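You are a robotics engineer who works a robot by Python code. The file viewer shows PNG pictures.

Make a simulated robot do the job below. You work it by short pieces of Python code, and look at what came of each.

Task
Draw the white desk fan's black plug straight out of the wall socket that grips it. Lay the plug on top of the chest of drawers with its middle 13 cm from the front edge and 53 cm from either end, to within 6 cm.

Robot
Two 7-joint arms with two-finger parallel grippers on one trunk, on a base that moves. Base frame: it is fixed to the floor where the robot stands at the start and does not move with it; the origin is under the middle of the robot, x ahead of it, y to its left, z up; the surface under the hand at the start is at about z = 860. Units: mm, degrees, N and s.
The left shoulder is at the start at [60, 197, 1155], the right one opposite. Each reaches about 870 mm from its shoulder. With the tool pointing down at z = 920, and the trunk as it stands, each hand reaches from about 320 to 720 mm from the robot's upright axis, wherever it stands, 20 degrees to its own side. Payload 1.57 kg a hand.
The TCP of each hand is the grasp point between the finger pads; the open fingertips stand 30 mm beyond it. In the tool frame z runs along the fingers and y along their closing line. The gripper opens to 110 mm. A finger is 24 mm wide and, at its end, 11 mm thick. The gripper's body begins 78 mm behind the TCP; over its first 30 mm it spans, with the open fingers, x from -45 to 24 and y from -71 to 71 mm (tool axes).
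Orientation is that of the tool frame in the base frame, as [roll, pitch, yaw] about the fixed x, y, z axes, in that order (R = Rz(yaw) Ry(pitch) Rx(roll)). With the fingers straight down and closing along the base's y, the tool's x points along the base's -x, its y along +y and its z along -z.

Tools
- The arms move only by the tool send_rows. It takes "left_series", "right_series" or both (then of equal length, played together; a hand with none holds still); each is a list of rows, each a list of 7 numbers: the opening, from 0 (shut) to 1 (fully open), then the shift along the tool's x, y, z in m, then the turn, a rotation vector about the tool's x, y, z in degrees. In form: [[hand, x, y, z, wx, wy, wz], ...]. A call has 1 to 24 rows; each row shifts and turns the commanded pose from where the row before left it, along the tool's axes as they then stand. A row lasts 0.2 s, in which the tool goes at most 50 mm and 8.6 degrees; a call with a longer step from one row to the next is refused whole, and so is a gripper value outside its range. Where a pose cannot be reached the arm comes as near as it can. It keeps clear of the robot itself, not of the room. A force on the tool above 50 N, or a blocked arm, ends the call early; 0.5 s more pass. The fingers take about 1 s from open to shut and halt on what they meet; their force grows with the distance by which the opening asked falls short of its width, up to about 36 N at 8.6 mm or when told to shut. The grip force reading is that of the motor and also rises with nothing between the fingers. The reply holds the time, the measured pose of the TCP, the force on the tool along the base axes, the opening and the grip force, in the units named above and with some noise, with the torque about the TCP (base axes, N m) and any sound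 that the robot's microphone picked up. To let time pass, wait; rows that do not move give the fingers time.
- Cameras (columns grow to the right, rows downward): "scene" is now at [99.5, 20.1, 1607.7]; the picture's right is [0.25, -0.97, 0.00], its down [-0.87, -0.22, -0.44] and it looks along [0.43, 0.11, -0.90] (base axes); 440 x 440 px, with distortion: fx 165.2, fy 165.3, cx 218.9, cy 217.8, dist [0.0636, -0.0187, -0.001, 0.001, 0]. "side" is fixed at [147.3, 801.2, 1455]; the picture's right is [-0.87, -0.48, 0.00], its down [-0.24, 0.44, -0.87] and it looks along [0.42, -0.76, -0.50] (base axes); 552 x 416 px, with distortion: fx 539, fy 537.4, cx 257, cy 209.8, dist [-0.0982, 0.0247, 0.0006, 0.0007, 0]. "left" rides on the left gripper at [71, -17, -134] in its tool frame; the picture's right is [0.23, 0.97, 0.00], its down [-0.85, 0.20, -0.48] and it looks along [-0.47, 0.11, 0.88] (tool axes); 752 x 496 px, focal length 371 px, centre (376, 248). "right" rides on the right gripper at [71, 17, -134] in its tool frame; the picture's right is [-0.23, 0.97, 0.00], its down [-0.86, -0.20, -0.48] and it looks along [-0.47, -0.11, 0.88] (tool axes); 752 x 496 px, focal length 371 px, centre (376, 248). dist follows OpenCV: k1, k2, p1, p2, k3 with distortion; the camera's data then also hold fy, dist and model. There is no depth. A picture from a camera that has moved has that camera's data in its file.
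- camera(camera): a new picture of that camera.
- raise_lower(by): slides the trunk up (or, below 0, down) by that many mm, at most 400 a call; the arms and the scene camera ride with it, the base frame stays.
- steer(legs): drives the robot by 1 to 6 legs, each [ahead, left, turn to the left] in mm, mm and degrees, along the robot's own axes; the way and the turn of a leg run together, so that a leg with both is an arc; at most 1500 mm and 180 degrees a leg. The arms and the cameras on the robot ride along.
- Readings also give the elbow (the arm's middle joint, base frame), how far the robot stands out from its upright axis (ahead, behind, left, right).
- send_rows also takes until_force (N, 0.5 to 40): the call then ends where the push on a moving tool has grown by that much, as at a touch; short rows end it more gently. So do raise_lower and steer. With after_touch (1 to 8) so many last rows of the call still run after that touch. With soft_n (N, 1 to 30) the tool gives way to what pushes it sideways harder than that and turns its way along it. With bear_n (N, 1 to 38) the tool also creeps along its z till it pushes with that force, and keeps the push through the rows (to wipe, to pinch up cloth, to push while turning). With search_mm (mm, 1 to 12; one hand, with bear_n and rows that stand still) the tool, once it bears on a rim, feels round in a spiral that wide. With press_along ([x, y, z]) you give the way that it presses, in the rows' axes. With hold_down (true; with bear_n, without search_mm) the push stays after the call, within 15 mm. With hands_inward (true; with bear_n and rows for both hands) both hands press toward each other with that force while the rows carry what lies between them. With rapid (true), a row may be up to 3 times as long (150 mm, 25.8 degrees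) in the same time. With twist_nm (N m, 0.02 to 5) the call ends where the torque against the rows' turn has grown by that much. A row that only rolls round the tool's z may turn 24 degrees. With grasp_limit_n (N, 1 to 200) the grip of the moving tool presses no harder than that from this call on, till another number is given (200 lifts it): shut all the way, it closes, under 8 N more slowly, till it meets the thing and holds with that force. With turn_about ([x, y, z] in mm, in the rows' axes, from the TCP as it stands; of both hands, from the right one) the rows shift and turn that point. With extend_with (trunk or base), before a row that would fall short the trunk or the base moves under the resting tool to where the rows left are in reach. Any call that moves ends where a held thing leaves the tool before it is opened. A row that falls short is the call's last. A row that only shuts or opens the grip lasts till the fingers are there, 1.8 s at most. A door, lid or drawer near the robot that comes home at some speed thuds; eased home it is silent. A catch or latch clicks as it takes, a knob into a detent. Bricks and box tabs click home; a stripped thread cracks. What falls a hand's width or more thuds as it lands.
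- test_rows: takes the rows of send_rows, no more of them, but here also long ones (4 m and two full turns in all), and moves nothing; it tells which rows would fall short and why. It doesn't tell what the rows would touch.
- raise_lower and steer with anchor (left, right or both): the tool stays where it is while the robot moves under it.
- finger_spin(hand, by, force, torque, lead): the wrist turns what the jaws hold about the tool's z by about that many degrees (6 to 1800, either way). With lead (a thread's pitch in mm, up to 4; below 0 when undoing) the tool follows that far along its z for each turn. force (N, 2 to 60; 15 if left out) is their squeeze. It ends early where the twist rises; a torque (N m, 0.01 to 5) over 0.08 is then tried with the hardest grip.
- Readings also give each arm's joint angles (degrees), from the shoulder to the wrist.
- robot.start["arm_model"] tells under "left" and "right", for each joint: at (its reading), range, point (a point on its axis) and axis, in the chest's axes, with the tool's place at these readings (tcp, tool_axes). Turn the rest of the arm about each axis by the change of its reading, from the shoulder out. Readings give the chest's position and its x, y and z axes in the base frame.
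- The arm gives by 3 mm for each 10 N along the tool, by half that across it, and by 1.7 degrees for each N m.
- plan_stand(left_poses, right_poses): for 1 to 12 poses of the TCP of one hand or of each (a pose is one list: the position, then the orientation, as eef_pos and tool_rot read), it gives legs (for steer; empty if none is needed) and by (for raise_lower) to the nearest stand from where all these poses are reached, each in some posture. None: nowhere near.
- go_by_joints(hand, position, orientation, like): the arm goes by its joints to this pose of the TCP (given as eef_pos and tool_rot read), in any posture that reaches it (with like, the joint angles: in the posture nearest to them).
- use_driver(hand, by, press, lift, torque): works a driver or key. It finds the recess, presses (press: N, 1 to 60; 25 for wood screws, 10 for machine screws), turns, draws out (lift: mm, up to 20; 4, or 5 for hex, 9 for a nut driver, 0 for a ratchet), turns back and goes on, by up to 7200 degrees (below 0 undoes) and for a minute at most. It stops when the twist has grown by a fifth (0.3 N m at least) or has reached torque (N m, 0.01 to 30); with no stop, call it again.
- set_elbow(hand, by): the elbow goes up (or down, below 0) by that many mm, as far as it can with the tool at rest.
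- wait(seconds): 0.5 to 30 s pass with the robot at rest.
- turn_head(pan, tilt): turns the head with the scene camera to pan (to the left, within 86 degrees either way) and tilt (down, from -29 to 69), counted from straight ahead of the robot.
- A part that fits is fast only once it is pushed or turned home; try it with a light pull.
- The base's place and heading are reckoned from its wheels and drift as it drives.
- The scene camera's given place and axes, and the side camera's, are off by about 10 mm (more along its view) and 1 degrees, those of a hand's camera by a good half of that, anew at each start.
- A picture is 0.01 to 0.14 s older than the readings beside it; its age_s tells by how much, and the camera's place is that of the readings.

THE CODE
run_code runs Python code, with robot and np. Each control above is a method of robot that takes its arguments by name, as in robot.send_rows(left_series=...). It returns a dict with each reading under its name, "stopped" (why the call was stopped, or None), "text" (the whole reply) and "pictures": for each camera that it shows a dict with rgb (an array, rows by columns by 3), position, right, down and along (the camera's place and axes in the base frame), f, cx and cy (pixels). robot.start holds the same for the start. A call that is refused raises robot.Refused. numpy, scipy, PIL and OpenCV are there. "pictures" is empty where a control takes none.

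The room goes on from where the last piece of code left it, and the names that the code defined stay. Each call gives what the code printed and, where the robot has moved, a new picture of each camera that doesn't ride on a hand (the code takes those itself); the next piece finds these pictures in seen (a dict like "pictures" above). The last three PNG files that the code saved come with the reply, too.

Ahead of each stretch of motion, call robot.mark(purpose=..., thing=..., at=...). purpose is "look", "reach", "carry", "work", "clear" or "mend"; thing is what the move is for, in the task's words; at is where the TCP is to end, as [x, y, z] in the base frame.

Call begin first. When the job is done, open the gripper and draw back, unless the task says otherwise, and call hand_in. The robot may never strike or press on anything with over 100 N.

Request:
begin()

```text
The code runs in /workdir/runs/start0.
t: 0.0
left_eef_pos: [378.3, 503.9, 1143.6]
left_tool_rot: [-179.9, -0.1, 180.0]
left_force: [0.6, 0.1, 0.4]
left_wrist_torque: [0.03, -0.02, 0.02]
left_opening: 110.0
left_grip_force: 0.1
left_joint angles: [40.9, 18.4, -3.9, 87.5, 1.3, 74.1, -44.9]
left_elbow: [157.9, 289.7, 1439.4]
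right_eef_pos: [376.6, 61.3, 1175.1]
right_tool_rot: [-179.8, 0.0, 180.0]
right_force: [0.4, 0.0, 0.3]
right_wrist_torque: [0.03, 0.01, -0.02]
right_opening: 109.6
right_grip_force: 0.1
right_joint angles: [-33.4, 11.3, 6.6, 91.3, -1.4, 77.4, 40.2]
right_elbow: [138.4, -142.0, 1452.6]
trunk travel left (down, up): [-650.0, 340.0]
robot x, y, heading: [-6.6, -1.2, 0.0]
stands out: [430.0, 290.0, 575.0, 288.0]
chest position: [2.7, 1.7, 1154.7]
chest axes: [[1.0, 0.0, -0.0016], [0.0, 1.0, -0.0018], [0.0016, 0.0018, 1.0]]
head pan, tilt: [14.5, 63.6]
at 0 s; pictures: scene, side
```

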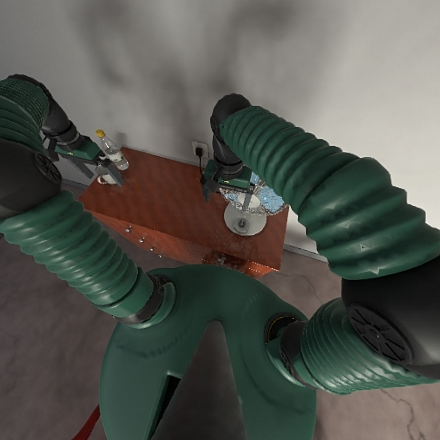

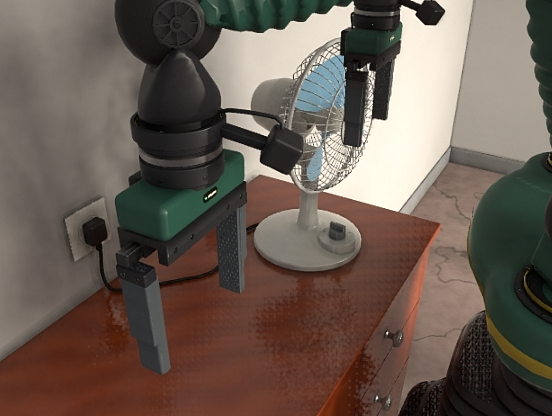

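```python
import numpy as np, cv2
from PIL import Image
print(robot.start.keys())
P0 = dict(robot.start['pictures'])
for k,v in P0.items(): print(k, {a:b for a,b in v.items() if a!='rgb'})
for c in ['left','right']:
    r = robot.camera(camera=c); P0[c]=r['pictures'][c]
    print(c, {a:b for a,b in P0[c].items() if a!='rgb'})
    Image.fromarray(P0[c]['rgb']).resize((1504,992),Image.LANCZOS).save(f'{c}0.png')
Image.fromarray(P0['scene']['rgb'][60:330,40:340]).resize((1500,1350),Image.LANCZOS).save('scene0.png')
print(robot.start['arm_model'])
```

```text
dict_keys(['stopped', 'text', 't', 'left_eef_pos', 'left_tool_rot', 'left_force', 'left_wrist_torque', 'left_opening', 'left_grip_force', 'left_joint angles', 'left_elbow', 'right_eef_pos', 'right_tool_rot', 'right_force', 'right_wrist_torque', 'right_opening', 'right_grip_force', 'right_joint angles', 'right_elbow', 'trunk travel left (down, up)', 'robot x, y, heading', 'stands out', 'chest position', 'chest axes', 'head pan, tilt', 'pictures', 'arm_model'])
scene {'position': array([  99.5,   20.1, 1607.7]), 'right': array([ 0.2496, -0.9683,  0.0013]), 'down': array([-0.8684, -0.2245, -0.4421]), 'along': array([ 0.4284,  0.1092, -0.8969]), 'f': 165.2, 'cx': 218.9, 'cy': 217.8, 'fy': 165.3, 'dist': array([ 0.0636, -0.0187, -0.001 ,  0.001 ,  0.    ]), 'model': 'radial', 'age_s': 0.043}
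right {'position': array([ 304.8,   76.3, 1309.7]), 'right': array([ 0.2273,  0.9738, -0.001 ]), 'down': array([ 0.8557, -0.1991,  0.4777]), 'along': array([ 0.465 , -0.1094, -0.8785]), 'f': 371.2, 'cx': 376.0, 'cy': 248.0, 'age_s': 0.032}
left {'position': array([ 308.7,  486. , 1276.7]), 'right': array([-0.226 ,  0.9742, -0.    ]), 'down': array([0.8561, 0.1986, 0.4771]), 'along': array([ 0.4648,  0.1078, -0.8788]), 'f': 371.2, 'cx': 376.0, 'cy': 248.0, 'age_s': 0.035}
side {'position': array([ 147.3,  801.2, 1455. ]), 'right': array([-0.8749, -0.4842,  0.    ]), 'down': array([-0.2414,  0.4363, -0.8668]), 'along': array([ 0.4197, -0.7584, -0.4986]), 'f': 539.0, 'cx': 257.0, 'cy': 209.8, 'fy': 537.4, 'dist': array([-0.0982,  0.0247,  0.0006,  0.0007,  0.    ]), 'model': 'radial', 'age_s': 0.043}
left {'position': array([ 308.7,  486. , 1276.7]), 'right': array([-0.226 ,  0.9742, -0.    ]), 'down': array([0.8561, 0.1986, 0.4771]), 'along': array([ 0.4648,  0.1078, -0.8788]), 'f': 371.2, 'cx': 376.0, 'cy': 248.0, 'age_s': 0.035}
right {'position': array([ 304.8,   76.3, 1309.7]), 'right': array([ 0.2273,  0.9738, -0.001 ]), 'down': array([ 0.8557, -0.1991,  0.4777]), 'along': array([ 0.465 , -0.1094, -0.8785]), 'f': 371.2, 'cx': 376.0, 'cy': 248.0, 'age_s': 0.032}
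{'left': {'at': [40.86, 18.36, -3.9, 87.5, 1.27, 74.13, -44.91], 'range': [[-129.0, 129.0], [-18.0, 155.0], [-147.0, 147.0], [2.0, 147.0], [-164.0, 164.0], [-115.0, 115.0], [-172.0, 172.0]], 'point': [[58.3, 195.3, -98.6], [58.1, 195.1, 1.4], [80.2, 214.2, 89.9], [155.5, 282.5, 285.4], [230.4, 356.0, 292.8], [373.8, 499.0, 235.9], [374.0, 499.1, 165.9]], 'axis': [[-0.0016, -0.0018, 1.0], [-0.6542, 0.7563, 0.0003], [-0.2367, -0.2044, -0.9498], [-0.7015, 0.7123, 0.0216], [-0.6818, -0.6797, 0.2703], [-0.706, 0.7082, 0.0002], [-0.0023, -0.0025, 1.0]], 'slides': [False, False, False, False, False, False, False], 'tcp': [374.4, 499.6, -7.1], 'tool_axes': [[-1.0, 0.0001, -0.0023], [0.0001, 1.0, 0.0025], [0.0023, 0.0025, -1.0]]}, 'right': {'at': [-33.42, 11.34, 6.64, 91.32, -1.35, 77.36, 40.23], 'range': [[-129.0, 129.0], [-18.0, 155.0], [-147.0, 147.0], [2.0, 147.0], [-164.0, 164.0], [-115.0, 115.0], [-172.0, 172.0]], 'point': [[58.3, -199.1, -99.3], [58.1, -199.2, 0.7], [73.3, -189.3, 92.1], [135.2, -143.7, 298.6], [215.4, -76.9, 311.9], [372.3, 55.7, 266.5], [372.5, 55.9, 196.5]], 'axis': [[0.0016, 0.0018, -1.0], [-0.5508, 0.8346, 0.0006], [0.1625, 0.1065, 0.9809], [-0.6417, 0.7666, 0.0231], [0.7456, 0.6306, -0.2155], [-0.6458, 0.7635, 0.0], [0.0026, 0.0022, -1.0]], 'slides': [False, False, False, False, False, False, False], 'tcp': [372.9, 56.3, 23.5], 'tool_axes': [[-1.0, 0.0, -0.0026], [0.0, 1.0, 0.0022], [0.0026, 0.0022, -1.0]]}}
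at 0 s; pictures: left0.png, right0.png, scene0.png
```

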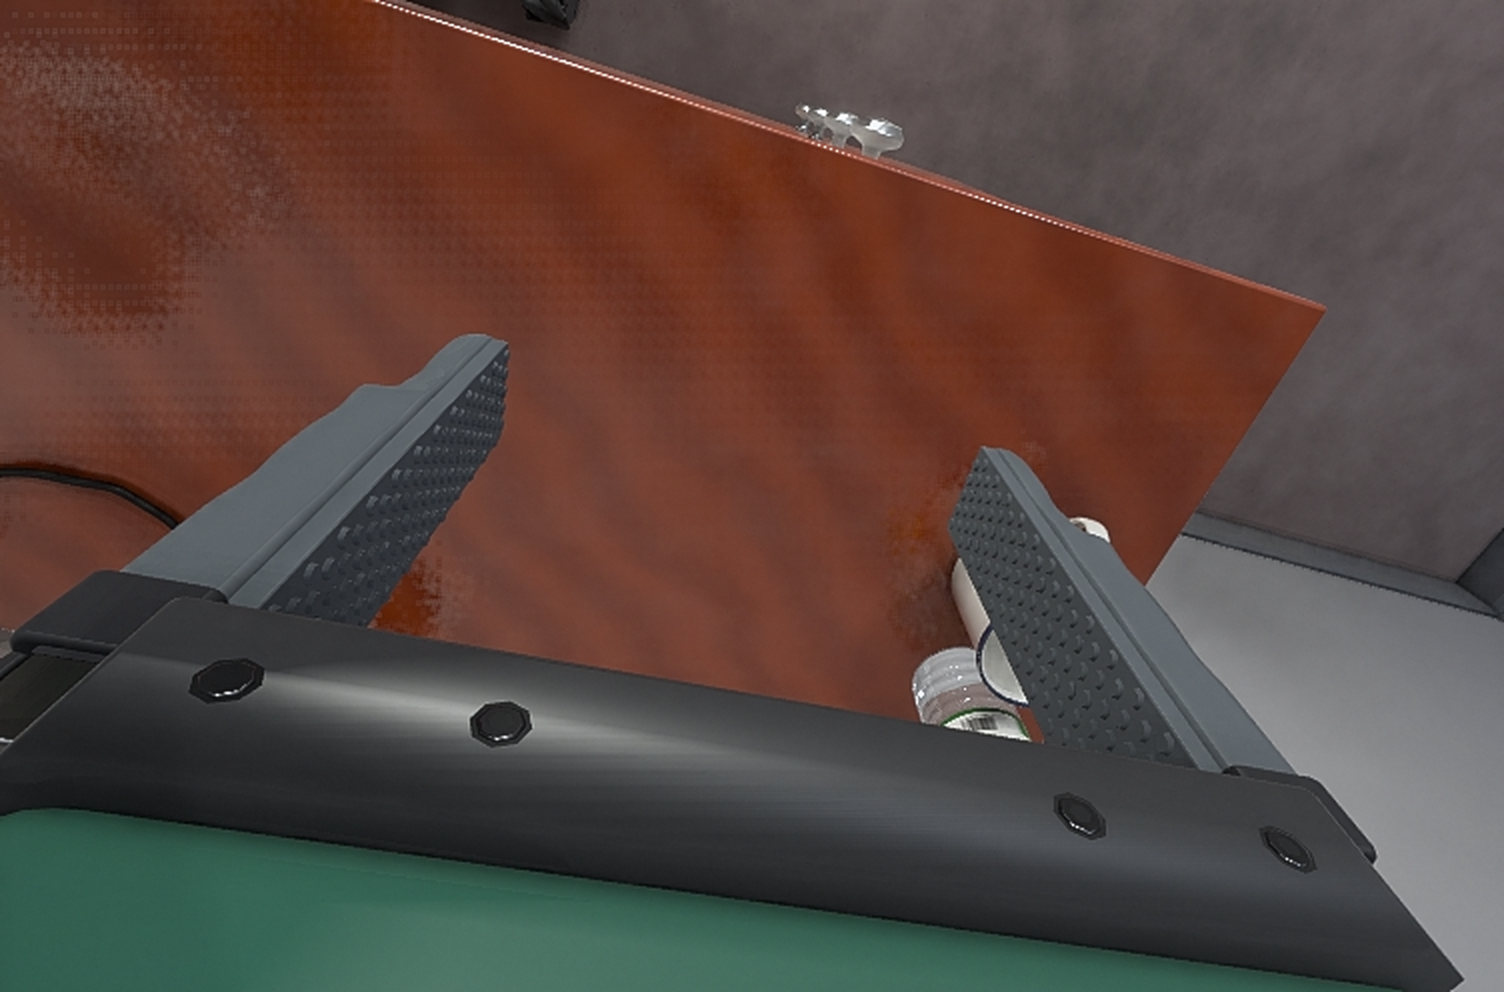

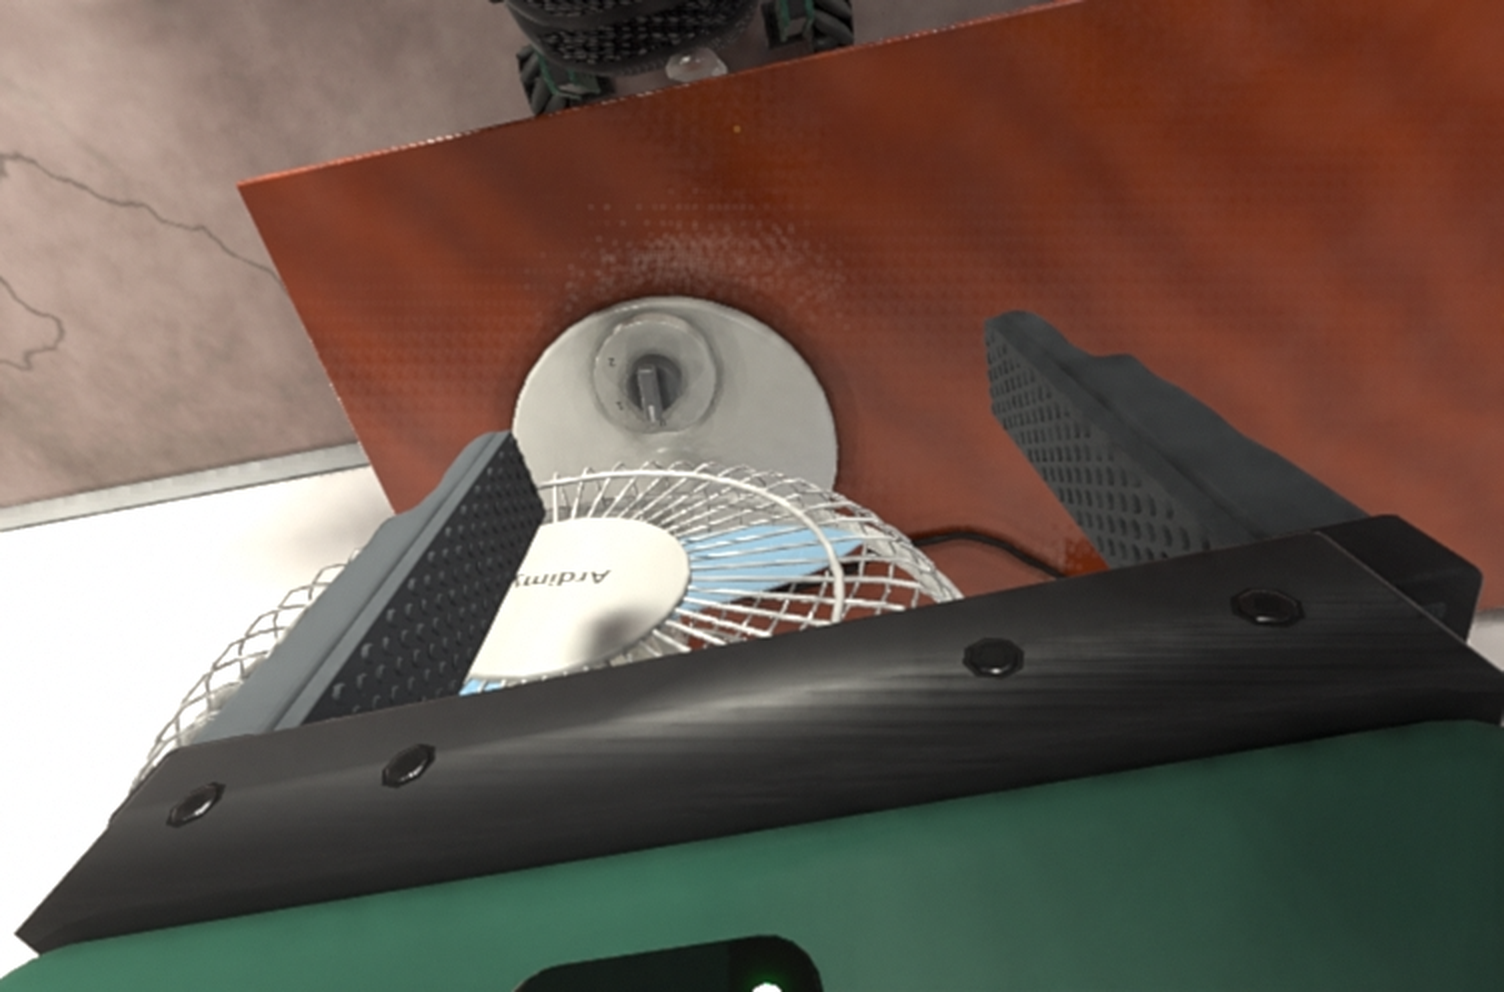

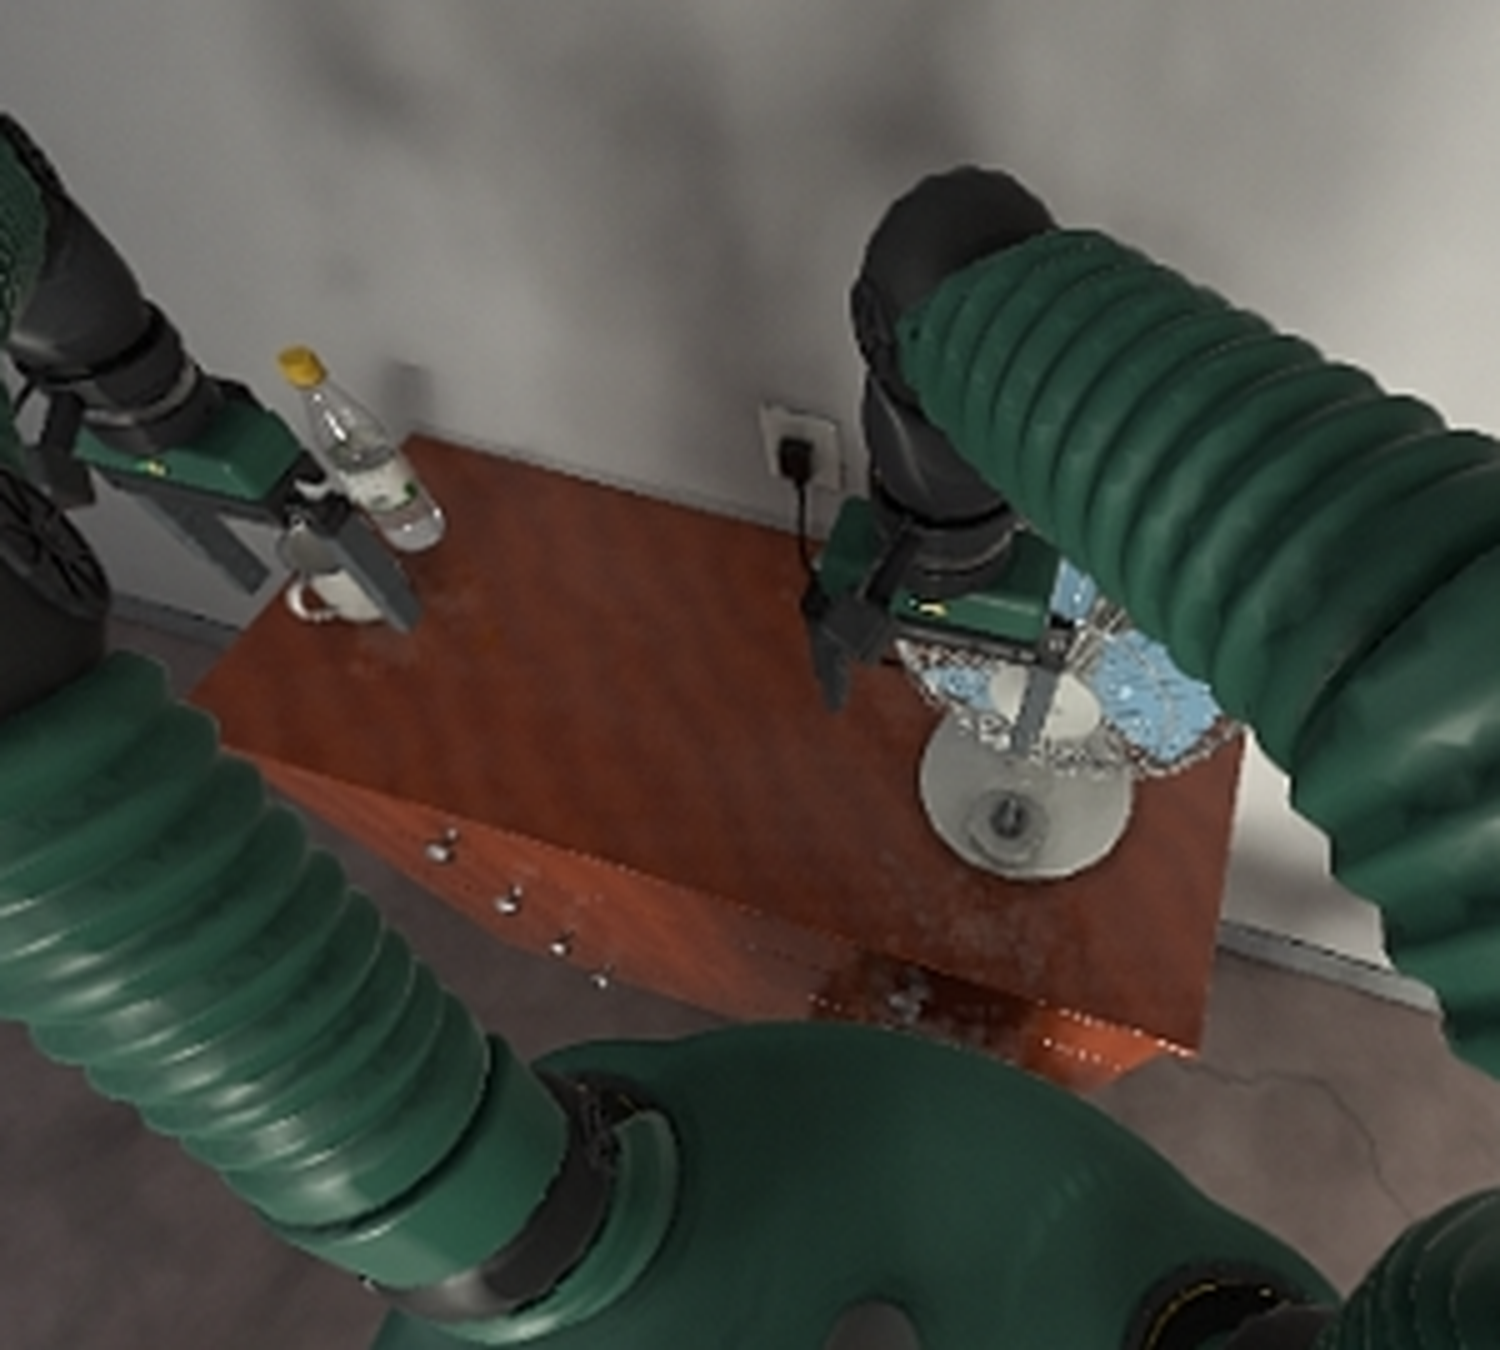

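```python
from scipy.spatial.transform import Rotation as Rot
def ray(c,u,v):
    fy=c.get('fy',c['f'])
    K=np.array([[c['f'],0,c['cx']],[0,fy,c['cy']],[0,0,1.]])
    d=np.array(c.get('dist',np.zeros(5)),float)
    p=cv2.undistortPointsIter(np.array([[[u,v]]],float),K,d,None,None,(cv2.TERM_CRITERIA_COUNT|cv2.TERM_CRITERIA_EPS,100,1e-9))[0,0]
    r=p[0]*np.array(c['right'])+p[1]*np.array(c['down'])+np.array(c['along'])
    return np.array(c['position'],float), r/np.linalg.norm(r)
def onp(c,u,v,val,ax=2):
    o,r=ray(c,u,v); return o+r*(val-o[ax])/r[ax]
def proj(c,X):
    X=np.atleast_2d(np.array(X,float))-c['position']
    Y=np.stack([X@c['right'],X@c['down'],X@c['along']],1)
    K=np.array([[c['f'],0,c['cx']],[0,c.get('fy',c['f']),c['cy']],[0,0,1.]])
    return cv2.projectPoints(Y,np.zeros(3),np.zeros(3),K,np.array(c.get('dist',np.zeros(5)),float))[0][:,0]
def tri(*obs):
    A=np.zeros((3,3));b=np.zeros(3);rs=[]
    for c,u,v in obs:
        o,r=ray(c,u,v);M=np.eye(3)-np.outer(r,r);A+=M;b+=M@o;rs.append((o,M))
    X=np.linalg.solve(A,b);return X.round(1),[round(float(np.linalg.norm(M@(X-o))),1) for o,M in rs]
def crop(c,x0,y0,x1,y1,s,name,gamma=1.0):
    im=c['rgb'][y0:y1,x0:x1]
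    im=(255*(im/255.)**gamma).astype(np.uint8)
    Image.fromarray(im).resize(((x1-x0)*s,(y1-y0)*s),Image.BICUBIC).save(name)
crop(P0['side'],40,180,160,310,10,'a.png',0.7)
crop(P0['scene'],180,130,230,190,20,'b.png',0.7)
crop(P0['side'],0,0,552,416,3,'c.png',0.8)
sc=lambda x,y:(40+x/5-0.4,60+y/5-0.4)
for n,(x,y) in dict(FR=(1197,1054),BL=(412,433),BR=(1246,733),L=(190,697),F1=(400,805),B1=(790,535)).items():
    print(n,onp(P0['scene'],*sc(x,y),860))
print('FL left',onp(P0['left'],1326/2,309/2,860), onp(P0['left'],380/2,0,860),onp(P0['left'],1146/2,584/2,860))
print('FR right',onp(P0['right'],238/2,185/2,860), onp(P0['right'],1080/2,1/2,860),onp(P0['right'],394/2,514/2,860))
print('FR side',onp(P0['side'],441,223,860),onp(P0['side'],263,175,860),onp(P0['side'],0,361,860))
print(tri((P0['scene'],*sc(1197,1054)),(P0['right'],119,92.5),(P0['side'],441,223)))
print(tri((P0['scene'],*sc(795,458)),(P0['side'],95,232)))
```

```text
FR [ 276.51324604 -202.81156368  860.        ]
BL [784.29696658 816.0187859  860.        ]
BR [ 611.46649312 -221.74338239  860.        ]
L [378.18099467 843.37030473 860.        ]
F1 [319.47168542 579.3853644  860.        ]
B1 [751.15660453 317.03579824 860.        ]
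FL left [339.74455899 824.28881752 860.        ] [310.81565553 307.48440261 860.        ] [534.89533082 814.57701643 860.        ]
FR right [ 283.59262428 -215.8194132   860.        ] [302.87719017 246.64318498 860.        ] [ 500.0245119  -226.71235892  860.        ]
FR side [ 275.25885784 -245.26558858  860.        ] [ 719.65249217 -263.97372621  860.        ] [766.20008436 488.59127606 860.        ]
(array([ 275.2, -198.8,  884.1]), [5.1, 9.6, 5.9])
(array([731.1, 289. , 994.1]), [1.1, 1.1])
at 0 s; pictures: a.png, b.png, c.png
```

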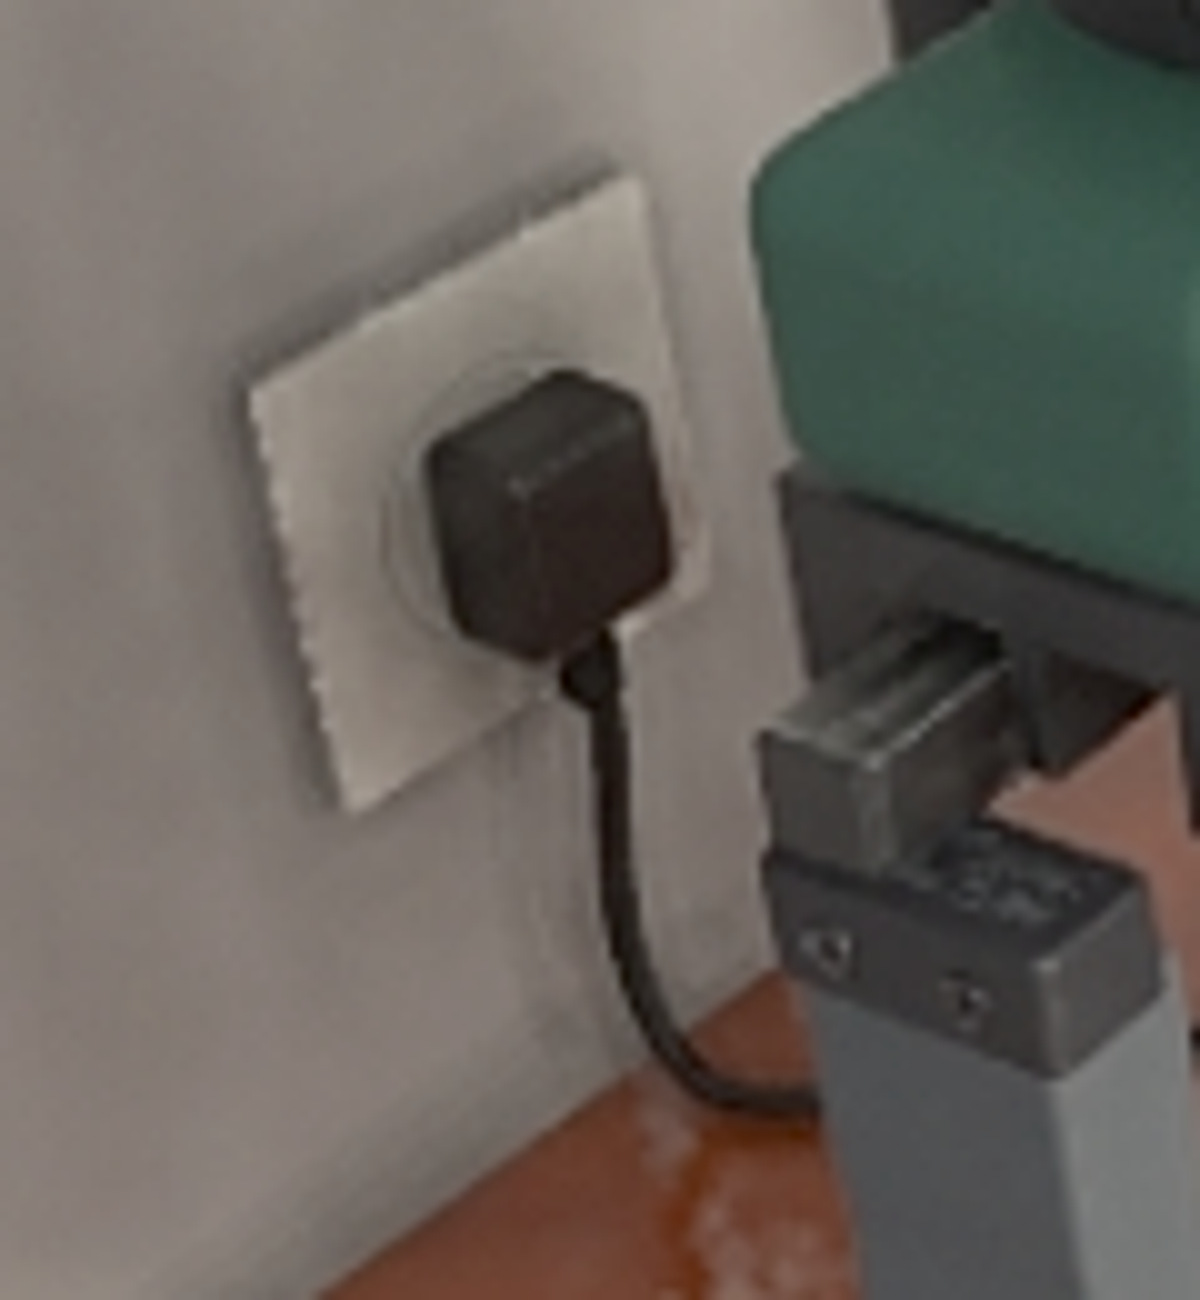

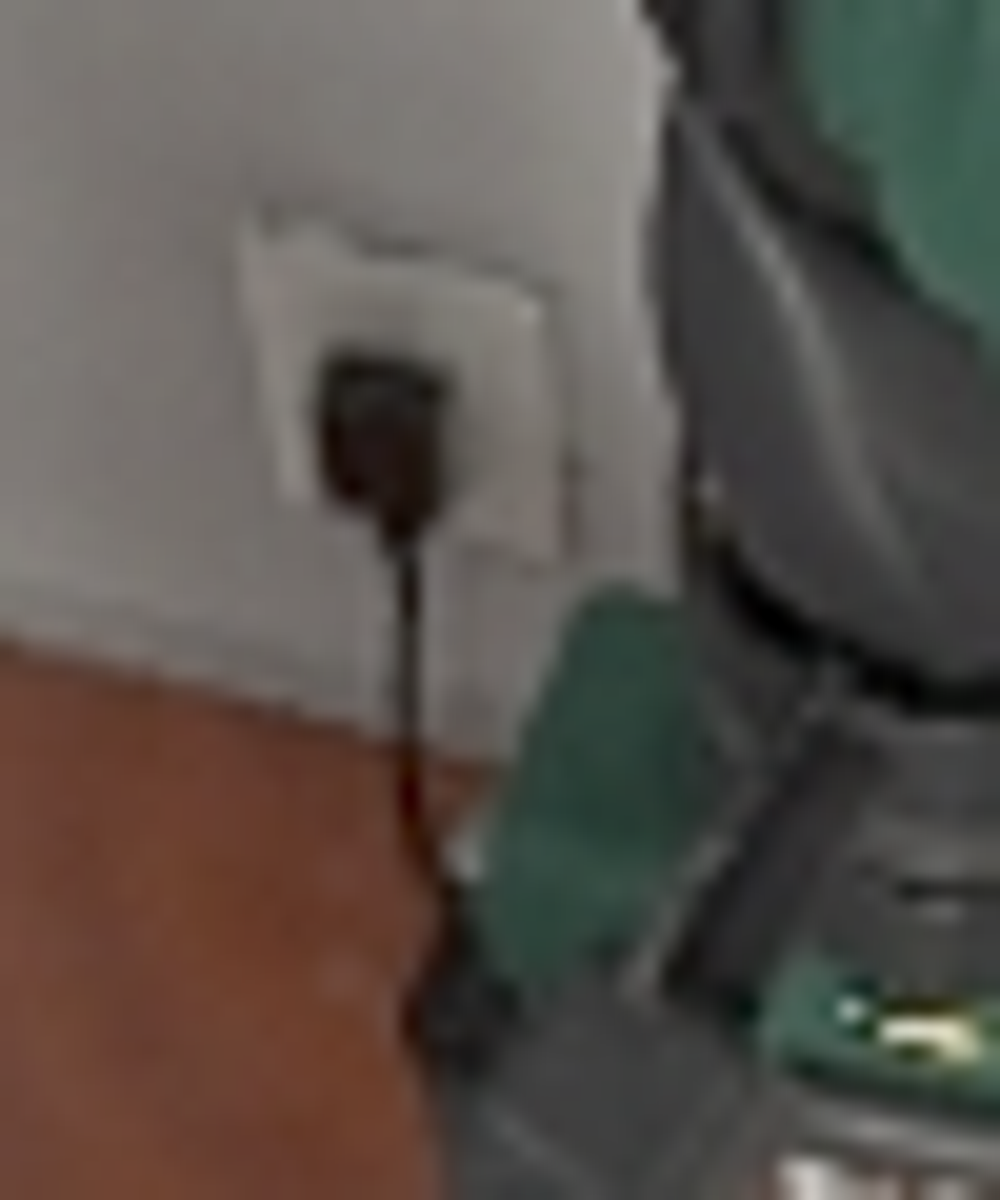

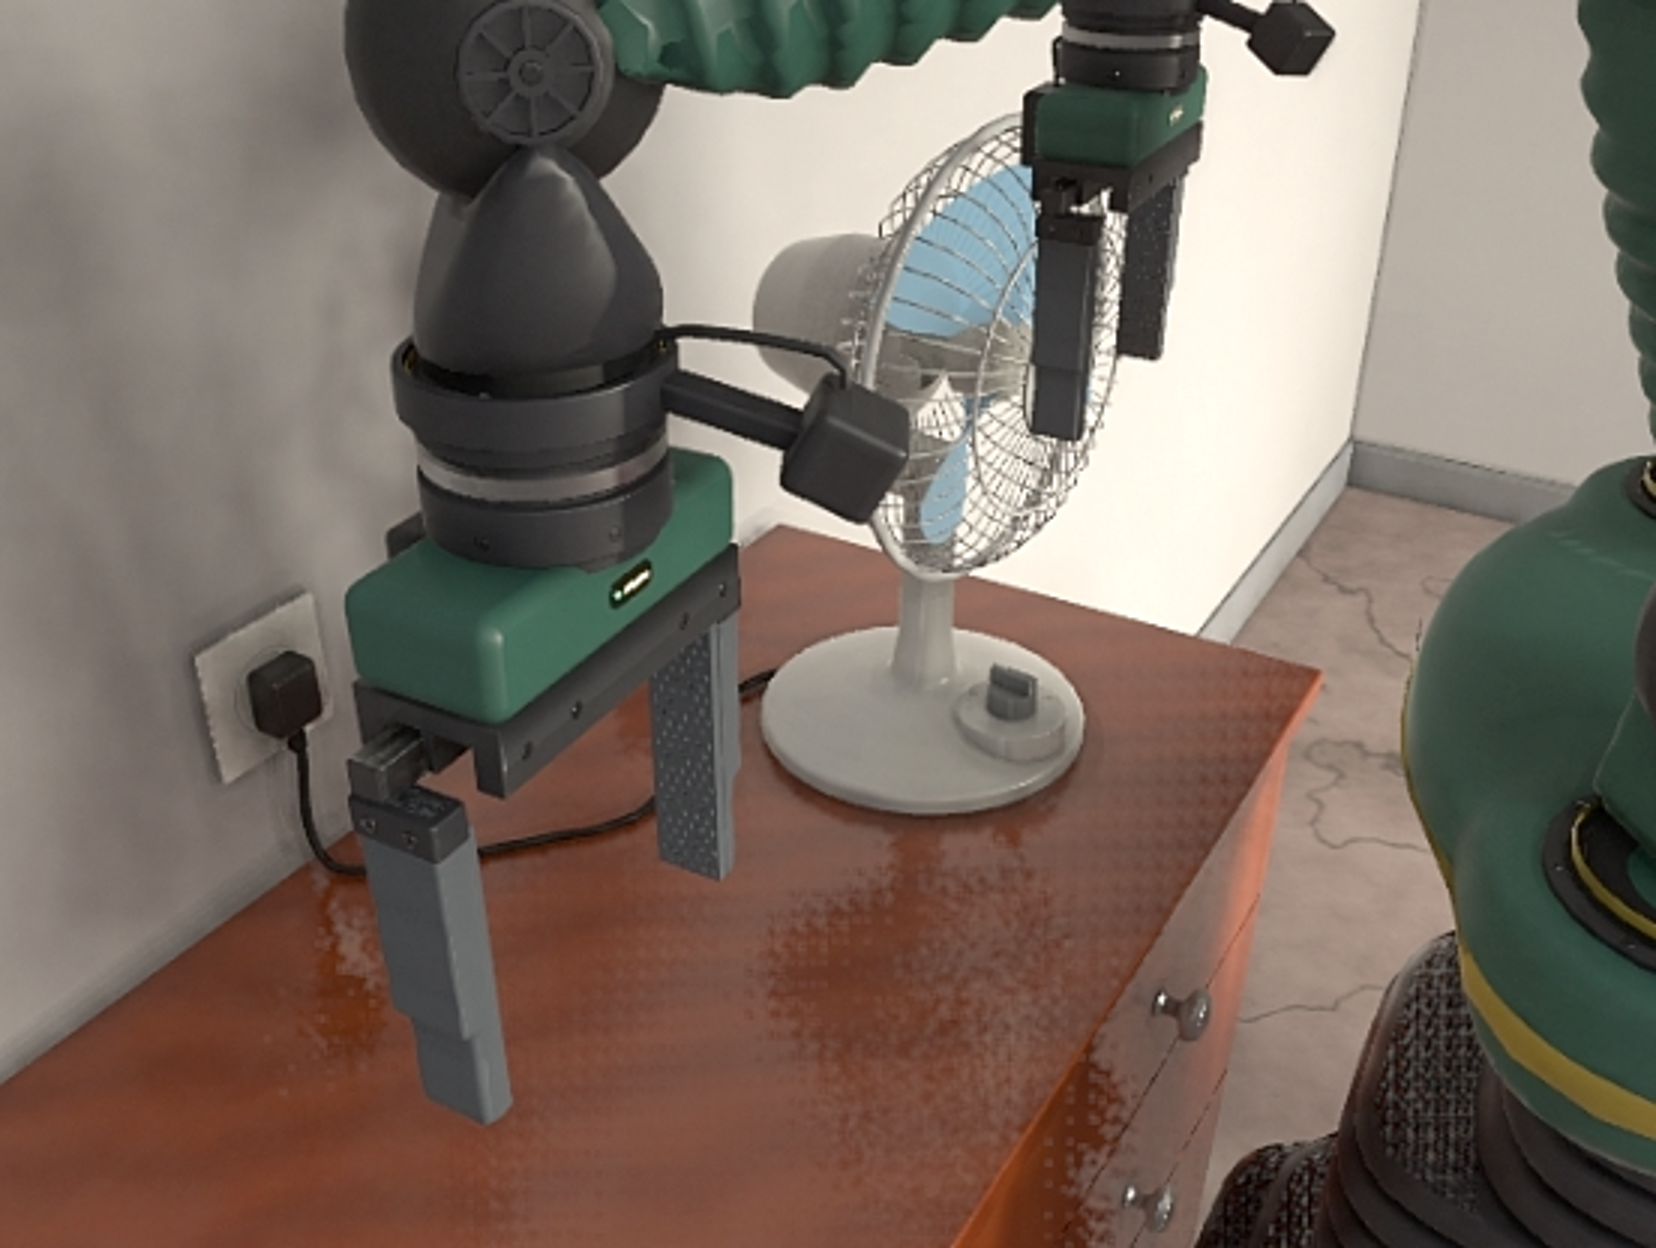

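```python
def ang(a,b): d=b-a; return np.degrees(np.arctan2(d[0],d[1])) if d[1]>0 else np.degrees(np.arctan2(-d[0],-d[1]))
a=onp(P0['left'],1195/2,512/2,0);b=onp(P0['left'],1458/2,582/2,0);print('skirt L',a,b,ang(a,b))
c=onp(P0['right'],0,510/2,0);d=onp(P0['right'],356/2,444/2,0);print('skirt R',c,d,ang(c,d), ang(c,b))
a=onp(P0['side'],0,1085/3,860);b=onp(P0['side'],778/3,524/3,860);print('back edge side',a,b,ang(a,b))
a=onp(P0['side'],950/3,1247/3,860);b=onp(P0['side'],1323/3,670/3,860);print('front edge side',a,b,ang(a,b))
S=lambda x,y:(40+x/10-0.45,180+y/10-0.45)
C=lambda x,y:(180+x/20-0.475,130+y/20-0.475)
for n,s,c in [('TL',(248,392),(240,225)),('TR',(635,175),(545,295)),('BL',(352,815),(285,497)),('BR',(712,580),(555,562)),('relief',(592,705),(405,545))]:
    print(n,tri((P0['side'],*S(*s)),(P0['scene'],*C(*c))))
yaw=-3.0
n=np.array([np.cos(np.radians(yaw)),np.sin(np.radians(yaw)),0]); t=np.array([-n[1],n[0],0])
def onpl(c,u,v,p,nn):
    o,r=ray(c,u,v); return o+r*((p-o)@nn)/(r@nn)
for nm,s in dict(tl=(520,487),tr=(645,405),bl=(540,662),br=(674,578)).items(): print(nm,onpl(P0['side'],*S(*s),np.array([720,289,994.]),n).round(1))
for nm,s in dict(tl=(422,445),tr=(565,367),bl=(455,625)).items(): print(nm,onpl(P0['side'],*S(*s),np.array([744,289,994.]),n).round(1))
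print('cable',[onp(P0['side'],x/3,y/3,864).round() for x,y in [(350,870),(480,853),(560,838),(640,817),(745,688),(772,677)]])
print('fan base',[onp(P0['right'],x/2,y/2,870).round() for x,y in [(513,430),(836,450),(670,297)]])
def toolR(theta,yaw):
    # theta: tilt of fingers from straight down toward heading yaw; camera on the near/lower side
    return Rot.from_euler('z',yaw,degrees=True)*Rot.from_euler('y',-theta,degrees=True)*Rot.from_matrix(np.diag([-1,1,-1.]))
def pose(r,h='left'): return np.array(r[h+'_eef_pos'],float),Rot.from_euler('xyz',r[h+'_tool_rot'],degrees=True)
def rows_from(p,R,pts):
    rows=[]
    for q,Q,g in pts:
        rows.append([float(g),*(R.inv().apply(q-p)/1000).tolist(),*np.degrees((R.inv()*Q).as_rotvec()).tolist()]);p,R=q,Q
    return rows
def ease(N,k=0.25):
    v=np.array([min(1,(i+.5)/(k*N),(N-i-.5)/(k*N)) for i in range(N)]);return np.cumsum(v)/v.sum()
def line(p,R,q,Q,N,g0,g1,k=0.25):
    rv=(Q*R.inv()).as_rotvec()
    return [(p+(q-p)*s,Rot.from_rotvec(rv*s)*R,g0+(g1-g0)*s) for s in ease(N,k)]
p0,R0=pose(robot.start)
plug=np.array([731,289,994.])
Rg=toolR(90,yaw); print(Rg.as_matrix().round(3))
pre=plug-n*110
rows=rows_from(p0,R0,line(p0,R0,pre,Rg,16,1,0.62))
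print(np.abs(rows).max(0))
print(robot.test_rows(left_series=rows)['text'])
```

```text
skirt L [ 820.82960528 1505.27879616    0.        ] [ 849.82563669 2125.01152799    0.        ] 2.678799154611115
skirt R [  683.16306819 -1581.85977101     0.        ] [ 712.64490038 -807.27573974    0.        ] 2.1797113056909208 2.574309845617348
back edge side [765.0479566  489.52010692 860.        ] [ 728.56916018 -261.19905027  860.        ] 2.7819170133931275
front edge side [309.41618203 343.21307176 860.        ] [ 274.9514806  -243.86059779  860.        ] 3.359745481808595
TL (array([ 750.7,  327.1, 1032.5]), [0.2, 0.2])
TR (array([ 744.5,  246.8, 1034.4]), [0.4, 0.4])
BL (array([747.6, 326.1, 952.2]), [0.5, 0.5])
BR (array([739.8, 248. , 956.2]), [0.4, 0.4])
relief (array([732. , 287.1, 957.4]), [1.2, 1.2])
tl [ 720.7  302.9 1010.9]
tr [ 719.3  275.6 1012.1]
bl [720.8 305.2 979.1]
br [719.3 275.6 978.9]
tl [ 744.6  300.5 1010.3]
tr [ 743.   269.7 1009.4]
bl [744.6 300.8 976. ]
cable [array([723., 270., 864.]), array([667., 219., 864.]), array([634., 184., 864.]), array([603., 143., 864.]), array([621., -18., 864.]), array([612., -40., 864.])]
fan base [array([ 456., -117.,  870.]), array([517.,  83., 870.]), array([397.,   5., 870.])]
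[[-0.     0.052  0.999]
 [ 0.     0.999 -0.052]
 [-1.     0.    -0.   ]]
[0.99604167 0.01644613 0.01717652 0.02437731 0.18968044 7.50624245
 0.20311295]
every row is in reach
at 0 s; pictures: scene, side
```

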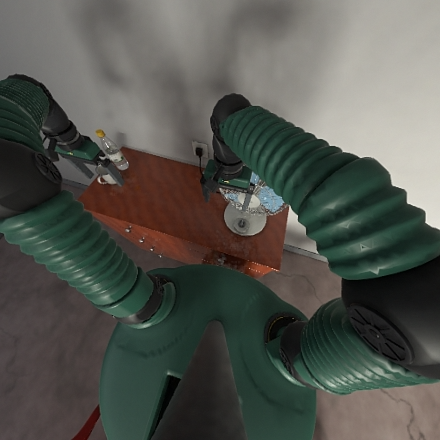

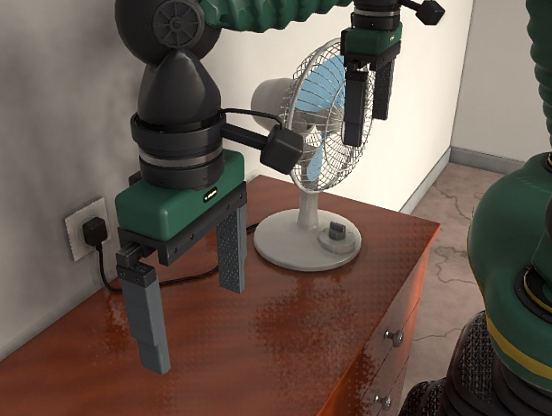

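```python
yaw=-2.7
n=np.array([np.cos(np.radians(yaw)),np.sin(np.radians(yaw)),0]); t=np.array([-n[1],n[0],0])
plug=np.array([733,288,994.])
Rg=toolR(90,yaw)
pre=plug-n*90
pts=line(p0,R0,pre,Rg,16,1,0.58)
rows=rows_from(p0,R0,pts)
robot.mark(purpose='reach',thing="the fan's black plug",at=(plug-n*23).round().tolist())
r=robot.send_rows(left_series=rows); print(r['text'])
cmd=(pre.copy(),Rg)
P1={'left':robot.camera(camera='left')['pictures']['left']}
crop(P1['left'],0,0,752,496,2,'l1.png',0.8)
print({a:b for a,b in P1['left'].items() if a!='rgb'}, proj(P1['left'],plug))
```

```text
t: 4.6
left_eef_pos: [642.8, 292.0, 994.7]
left_tool_rot: [50.3, 89.9, 47.7]
left_force: [-0.2, -0.1, -0.2]
left_wrist_torque: [0.02, 0.01, -0.05]
left_opening: 63.9
left_grip_force: 0.0
left_joint angles: [11.4, 56.5, -6.1, 116.3, 162.8, 84.7, -173.1]
left_elbow: [331.3, 258.7, 1296.1]
right_eef_pos: [376.6, 61.4, 1175.2]
right_tool_rot: [-179.8, -0.1, 180.0]
right_force: [-0.5, 0.1, 0.6]
right_wrist_torque: [-0.03, 0.02, -0.01]
right_opening: 109.6
right_grip_force: 0.1
right_joint angles: [-33.5, 11.4, 6.7, 91.2, -1.4, 77.5, 40.4]
right_elbow: [138.4, -142.0, 1452.6]
left joints allow a turn about the tool's z of: [0.0, -360.0]
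trunk travel left (down, up): [-650.0, 340.0]
robot x, y, heading: [-6.6, -1.2, 0.0]
stands out: [674.0, 290.0, 353.0, 289.0]
chest position: [2.5, 1.6, 1154.0]
chest axes: [[1.0, 0.0, -0.0022], [0.0, 1.0, -0.0012], [0.0022, 0.0012, 1.0]]
head pan, tilt: [14.5, 63.6]
{'position': array([508.9, 280.3, 923.4]), 'right': array([ 0.0421,  0.9736, -0.2244]), 'down': array([-0.47  ,  0.2174,  0.8554]), 'along': array([0.8816, 0.0695, 0.4669]), 'f': 371.2, 'cx': 376.0, 'cy': 248.0, 'age_s': 0.046} [[377.74895372 178.50101417]]
at 5 s; pictures: scene, side, l1.png
```

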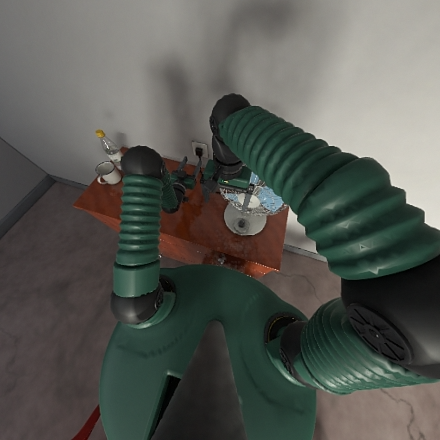

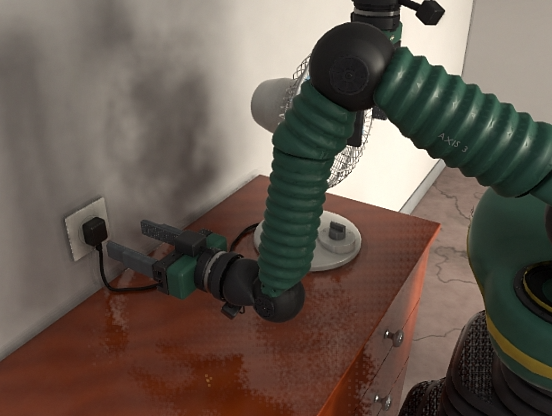

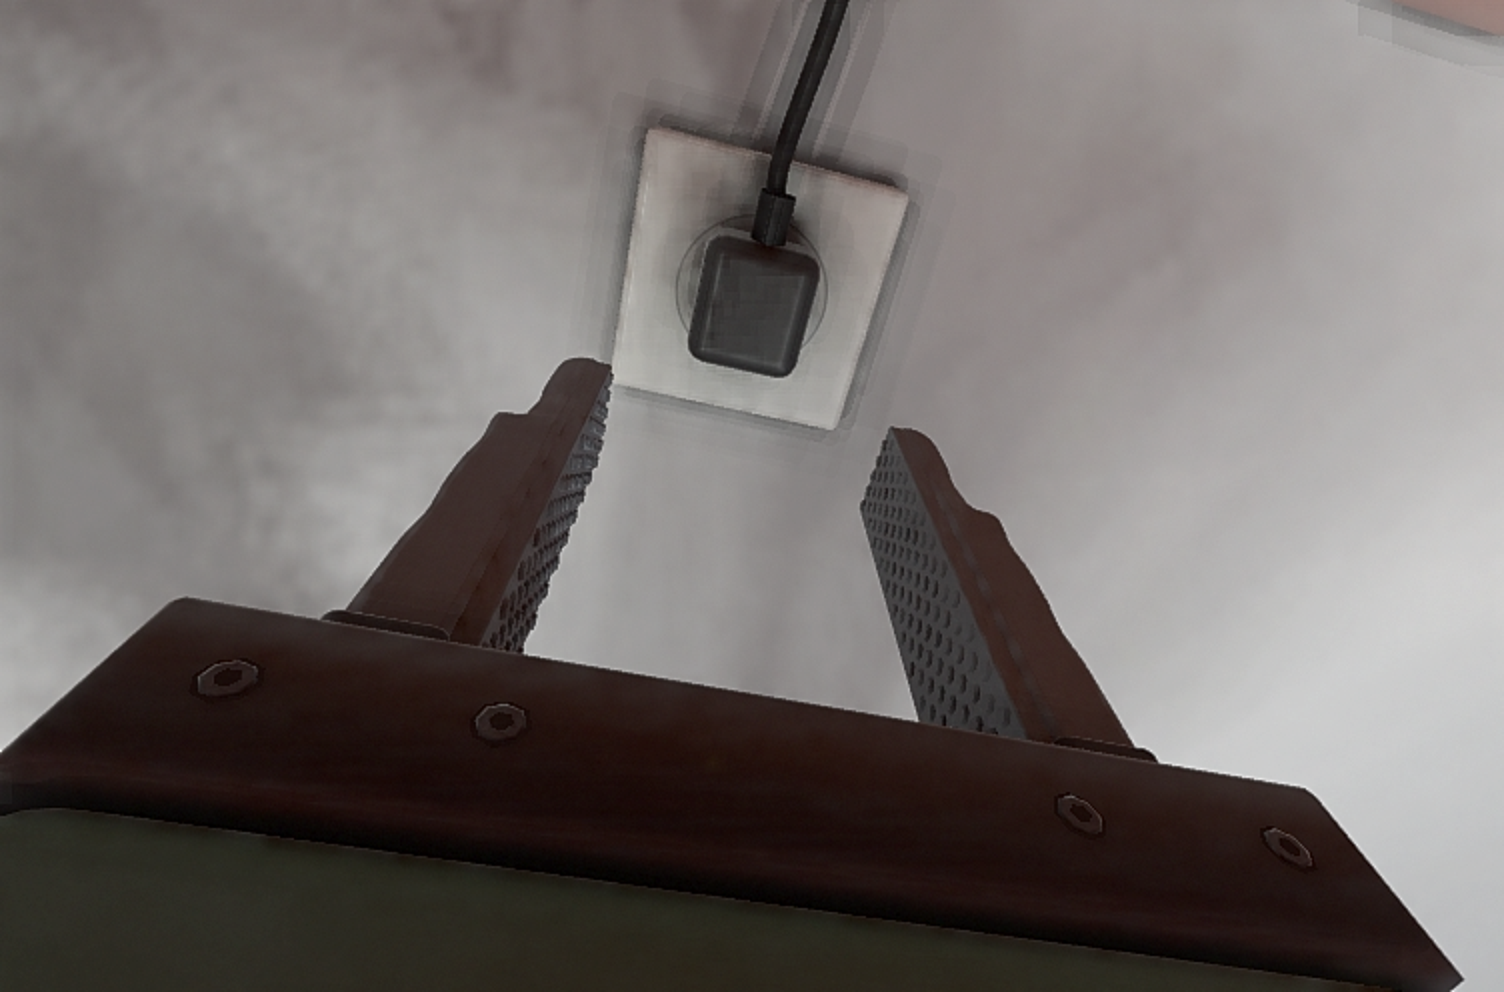

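```python
P1.update({k:seen[k] for k in ['scene','side']})
p1,R1=pose(r)
def mark_img(c,pts,x0,y0,x1,y1,s,name,gamma=0.7):
    im=c['rgb'][y0:y1,x0:x1]; im=(255*(im/255.)**gamma).astype(np.uint8)
    im=np.array(Image.fromarray(im).resize(((x1-x0)*s,(y1-y0)*s),Image.BICUBIC))
    if len(pts):
      for u,v in proj(c,pts):
        cv2.circle(im,(int((u-x0+.5)*s),int((v-y0+.5)*s)),4,(0,255,0),-1)
    Image.fromarray(im).save(name)
w=r['left_opening']/2
tips=np.array([p1+R1.apply([sx*12,sy*(w+e),30]) for sx in(1,-1) for sy in (1,-1) for e in (0,11)])
mark_img(P1['left'],tips,260,40,500,280,6,'a.png')
mark_img(P1['side'],tips,50,185,200,305,10,'b.png')
mark_img(P1['scene'],tips,160,130,230,200,16,'c.png')
print(proj(P1['left'],tips).round(1)); print(proj(P1['side'],tips).round(1))
```

```text
[[449.2 210.7]
 [471.1 215.5]
 [315.8 181.6]
 [291.7 176.3]
 [434.1 253.6]
 [454.8 257.8]
 [308.4 227.9]
 [285.8 223.3]]
[[107.6 257.5]
 [102.4 261. ]
 [135.9 238.3]
 [140.5 235.2]
 [105.4 244.5]
 [100.1 247.9]
 [134.3 225.7]
 [138.9 222.7]]
at 5 s; pictures: a.png, b.png, c.png
```

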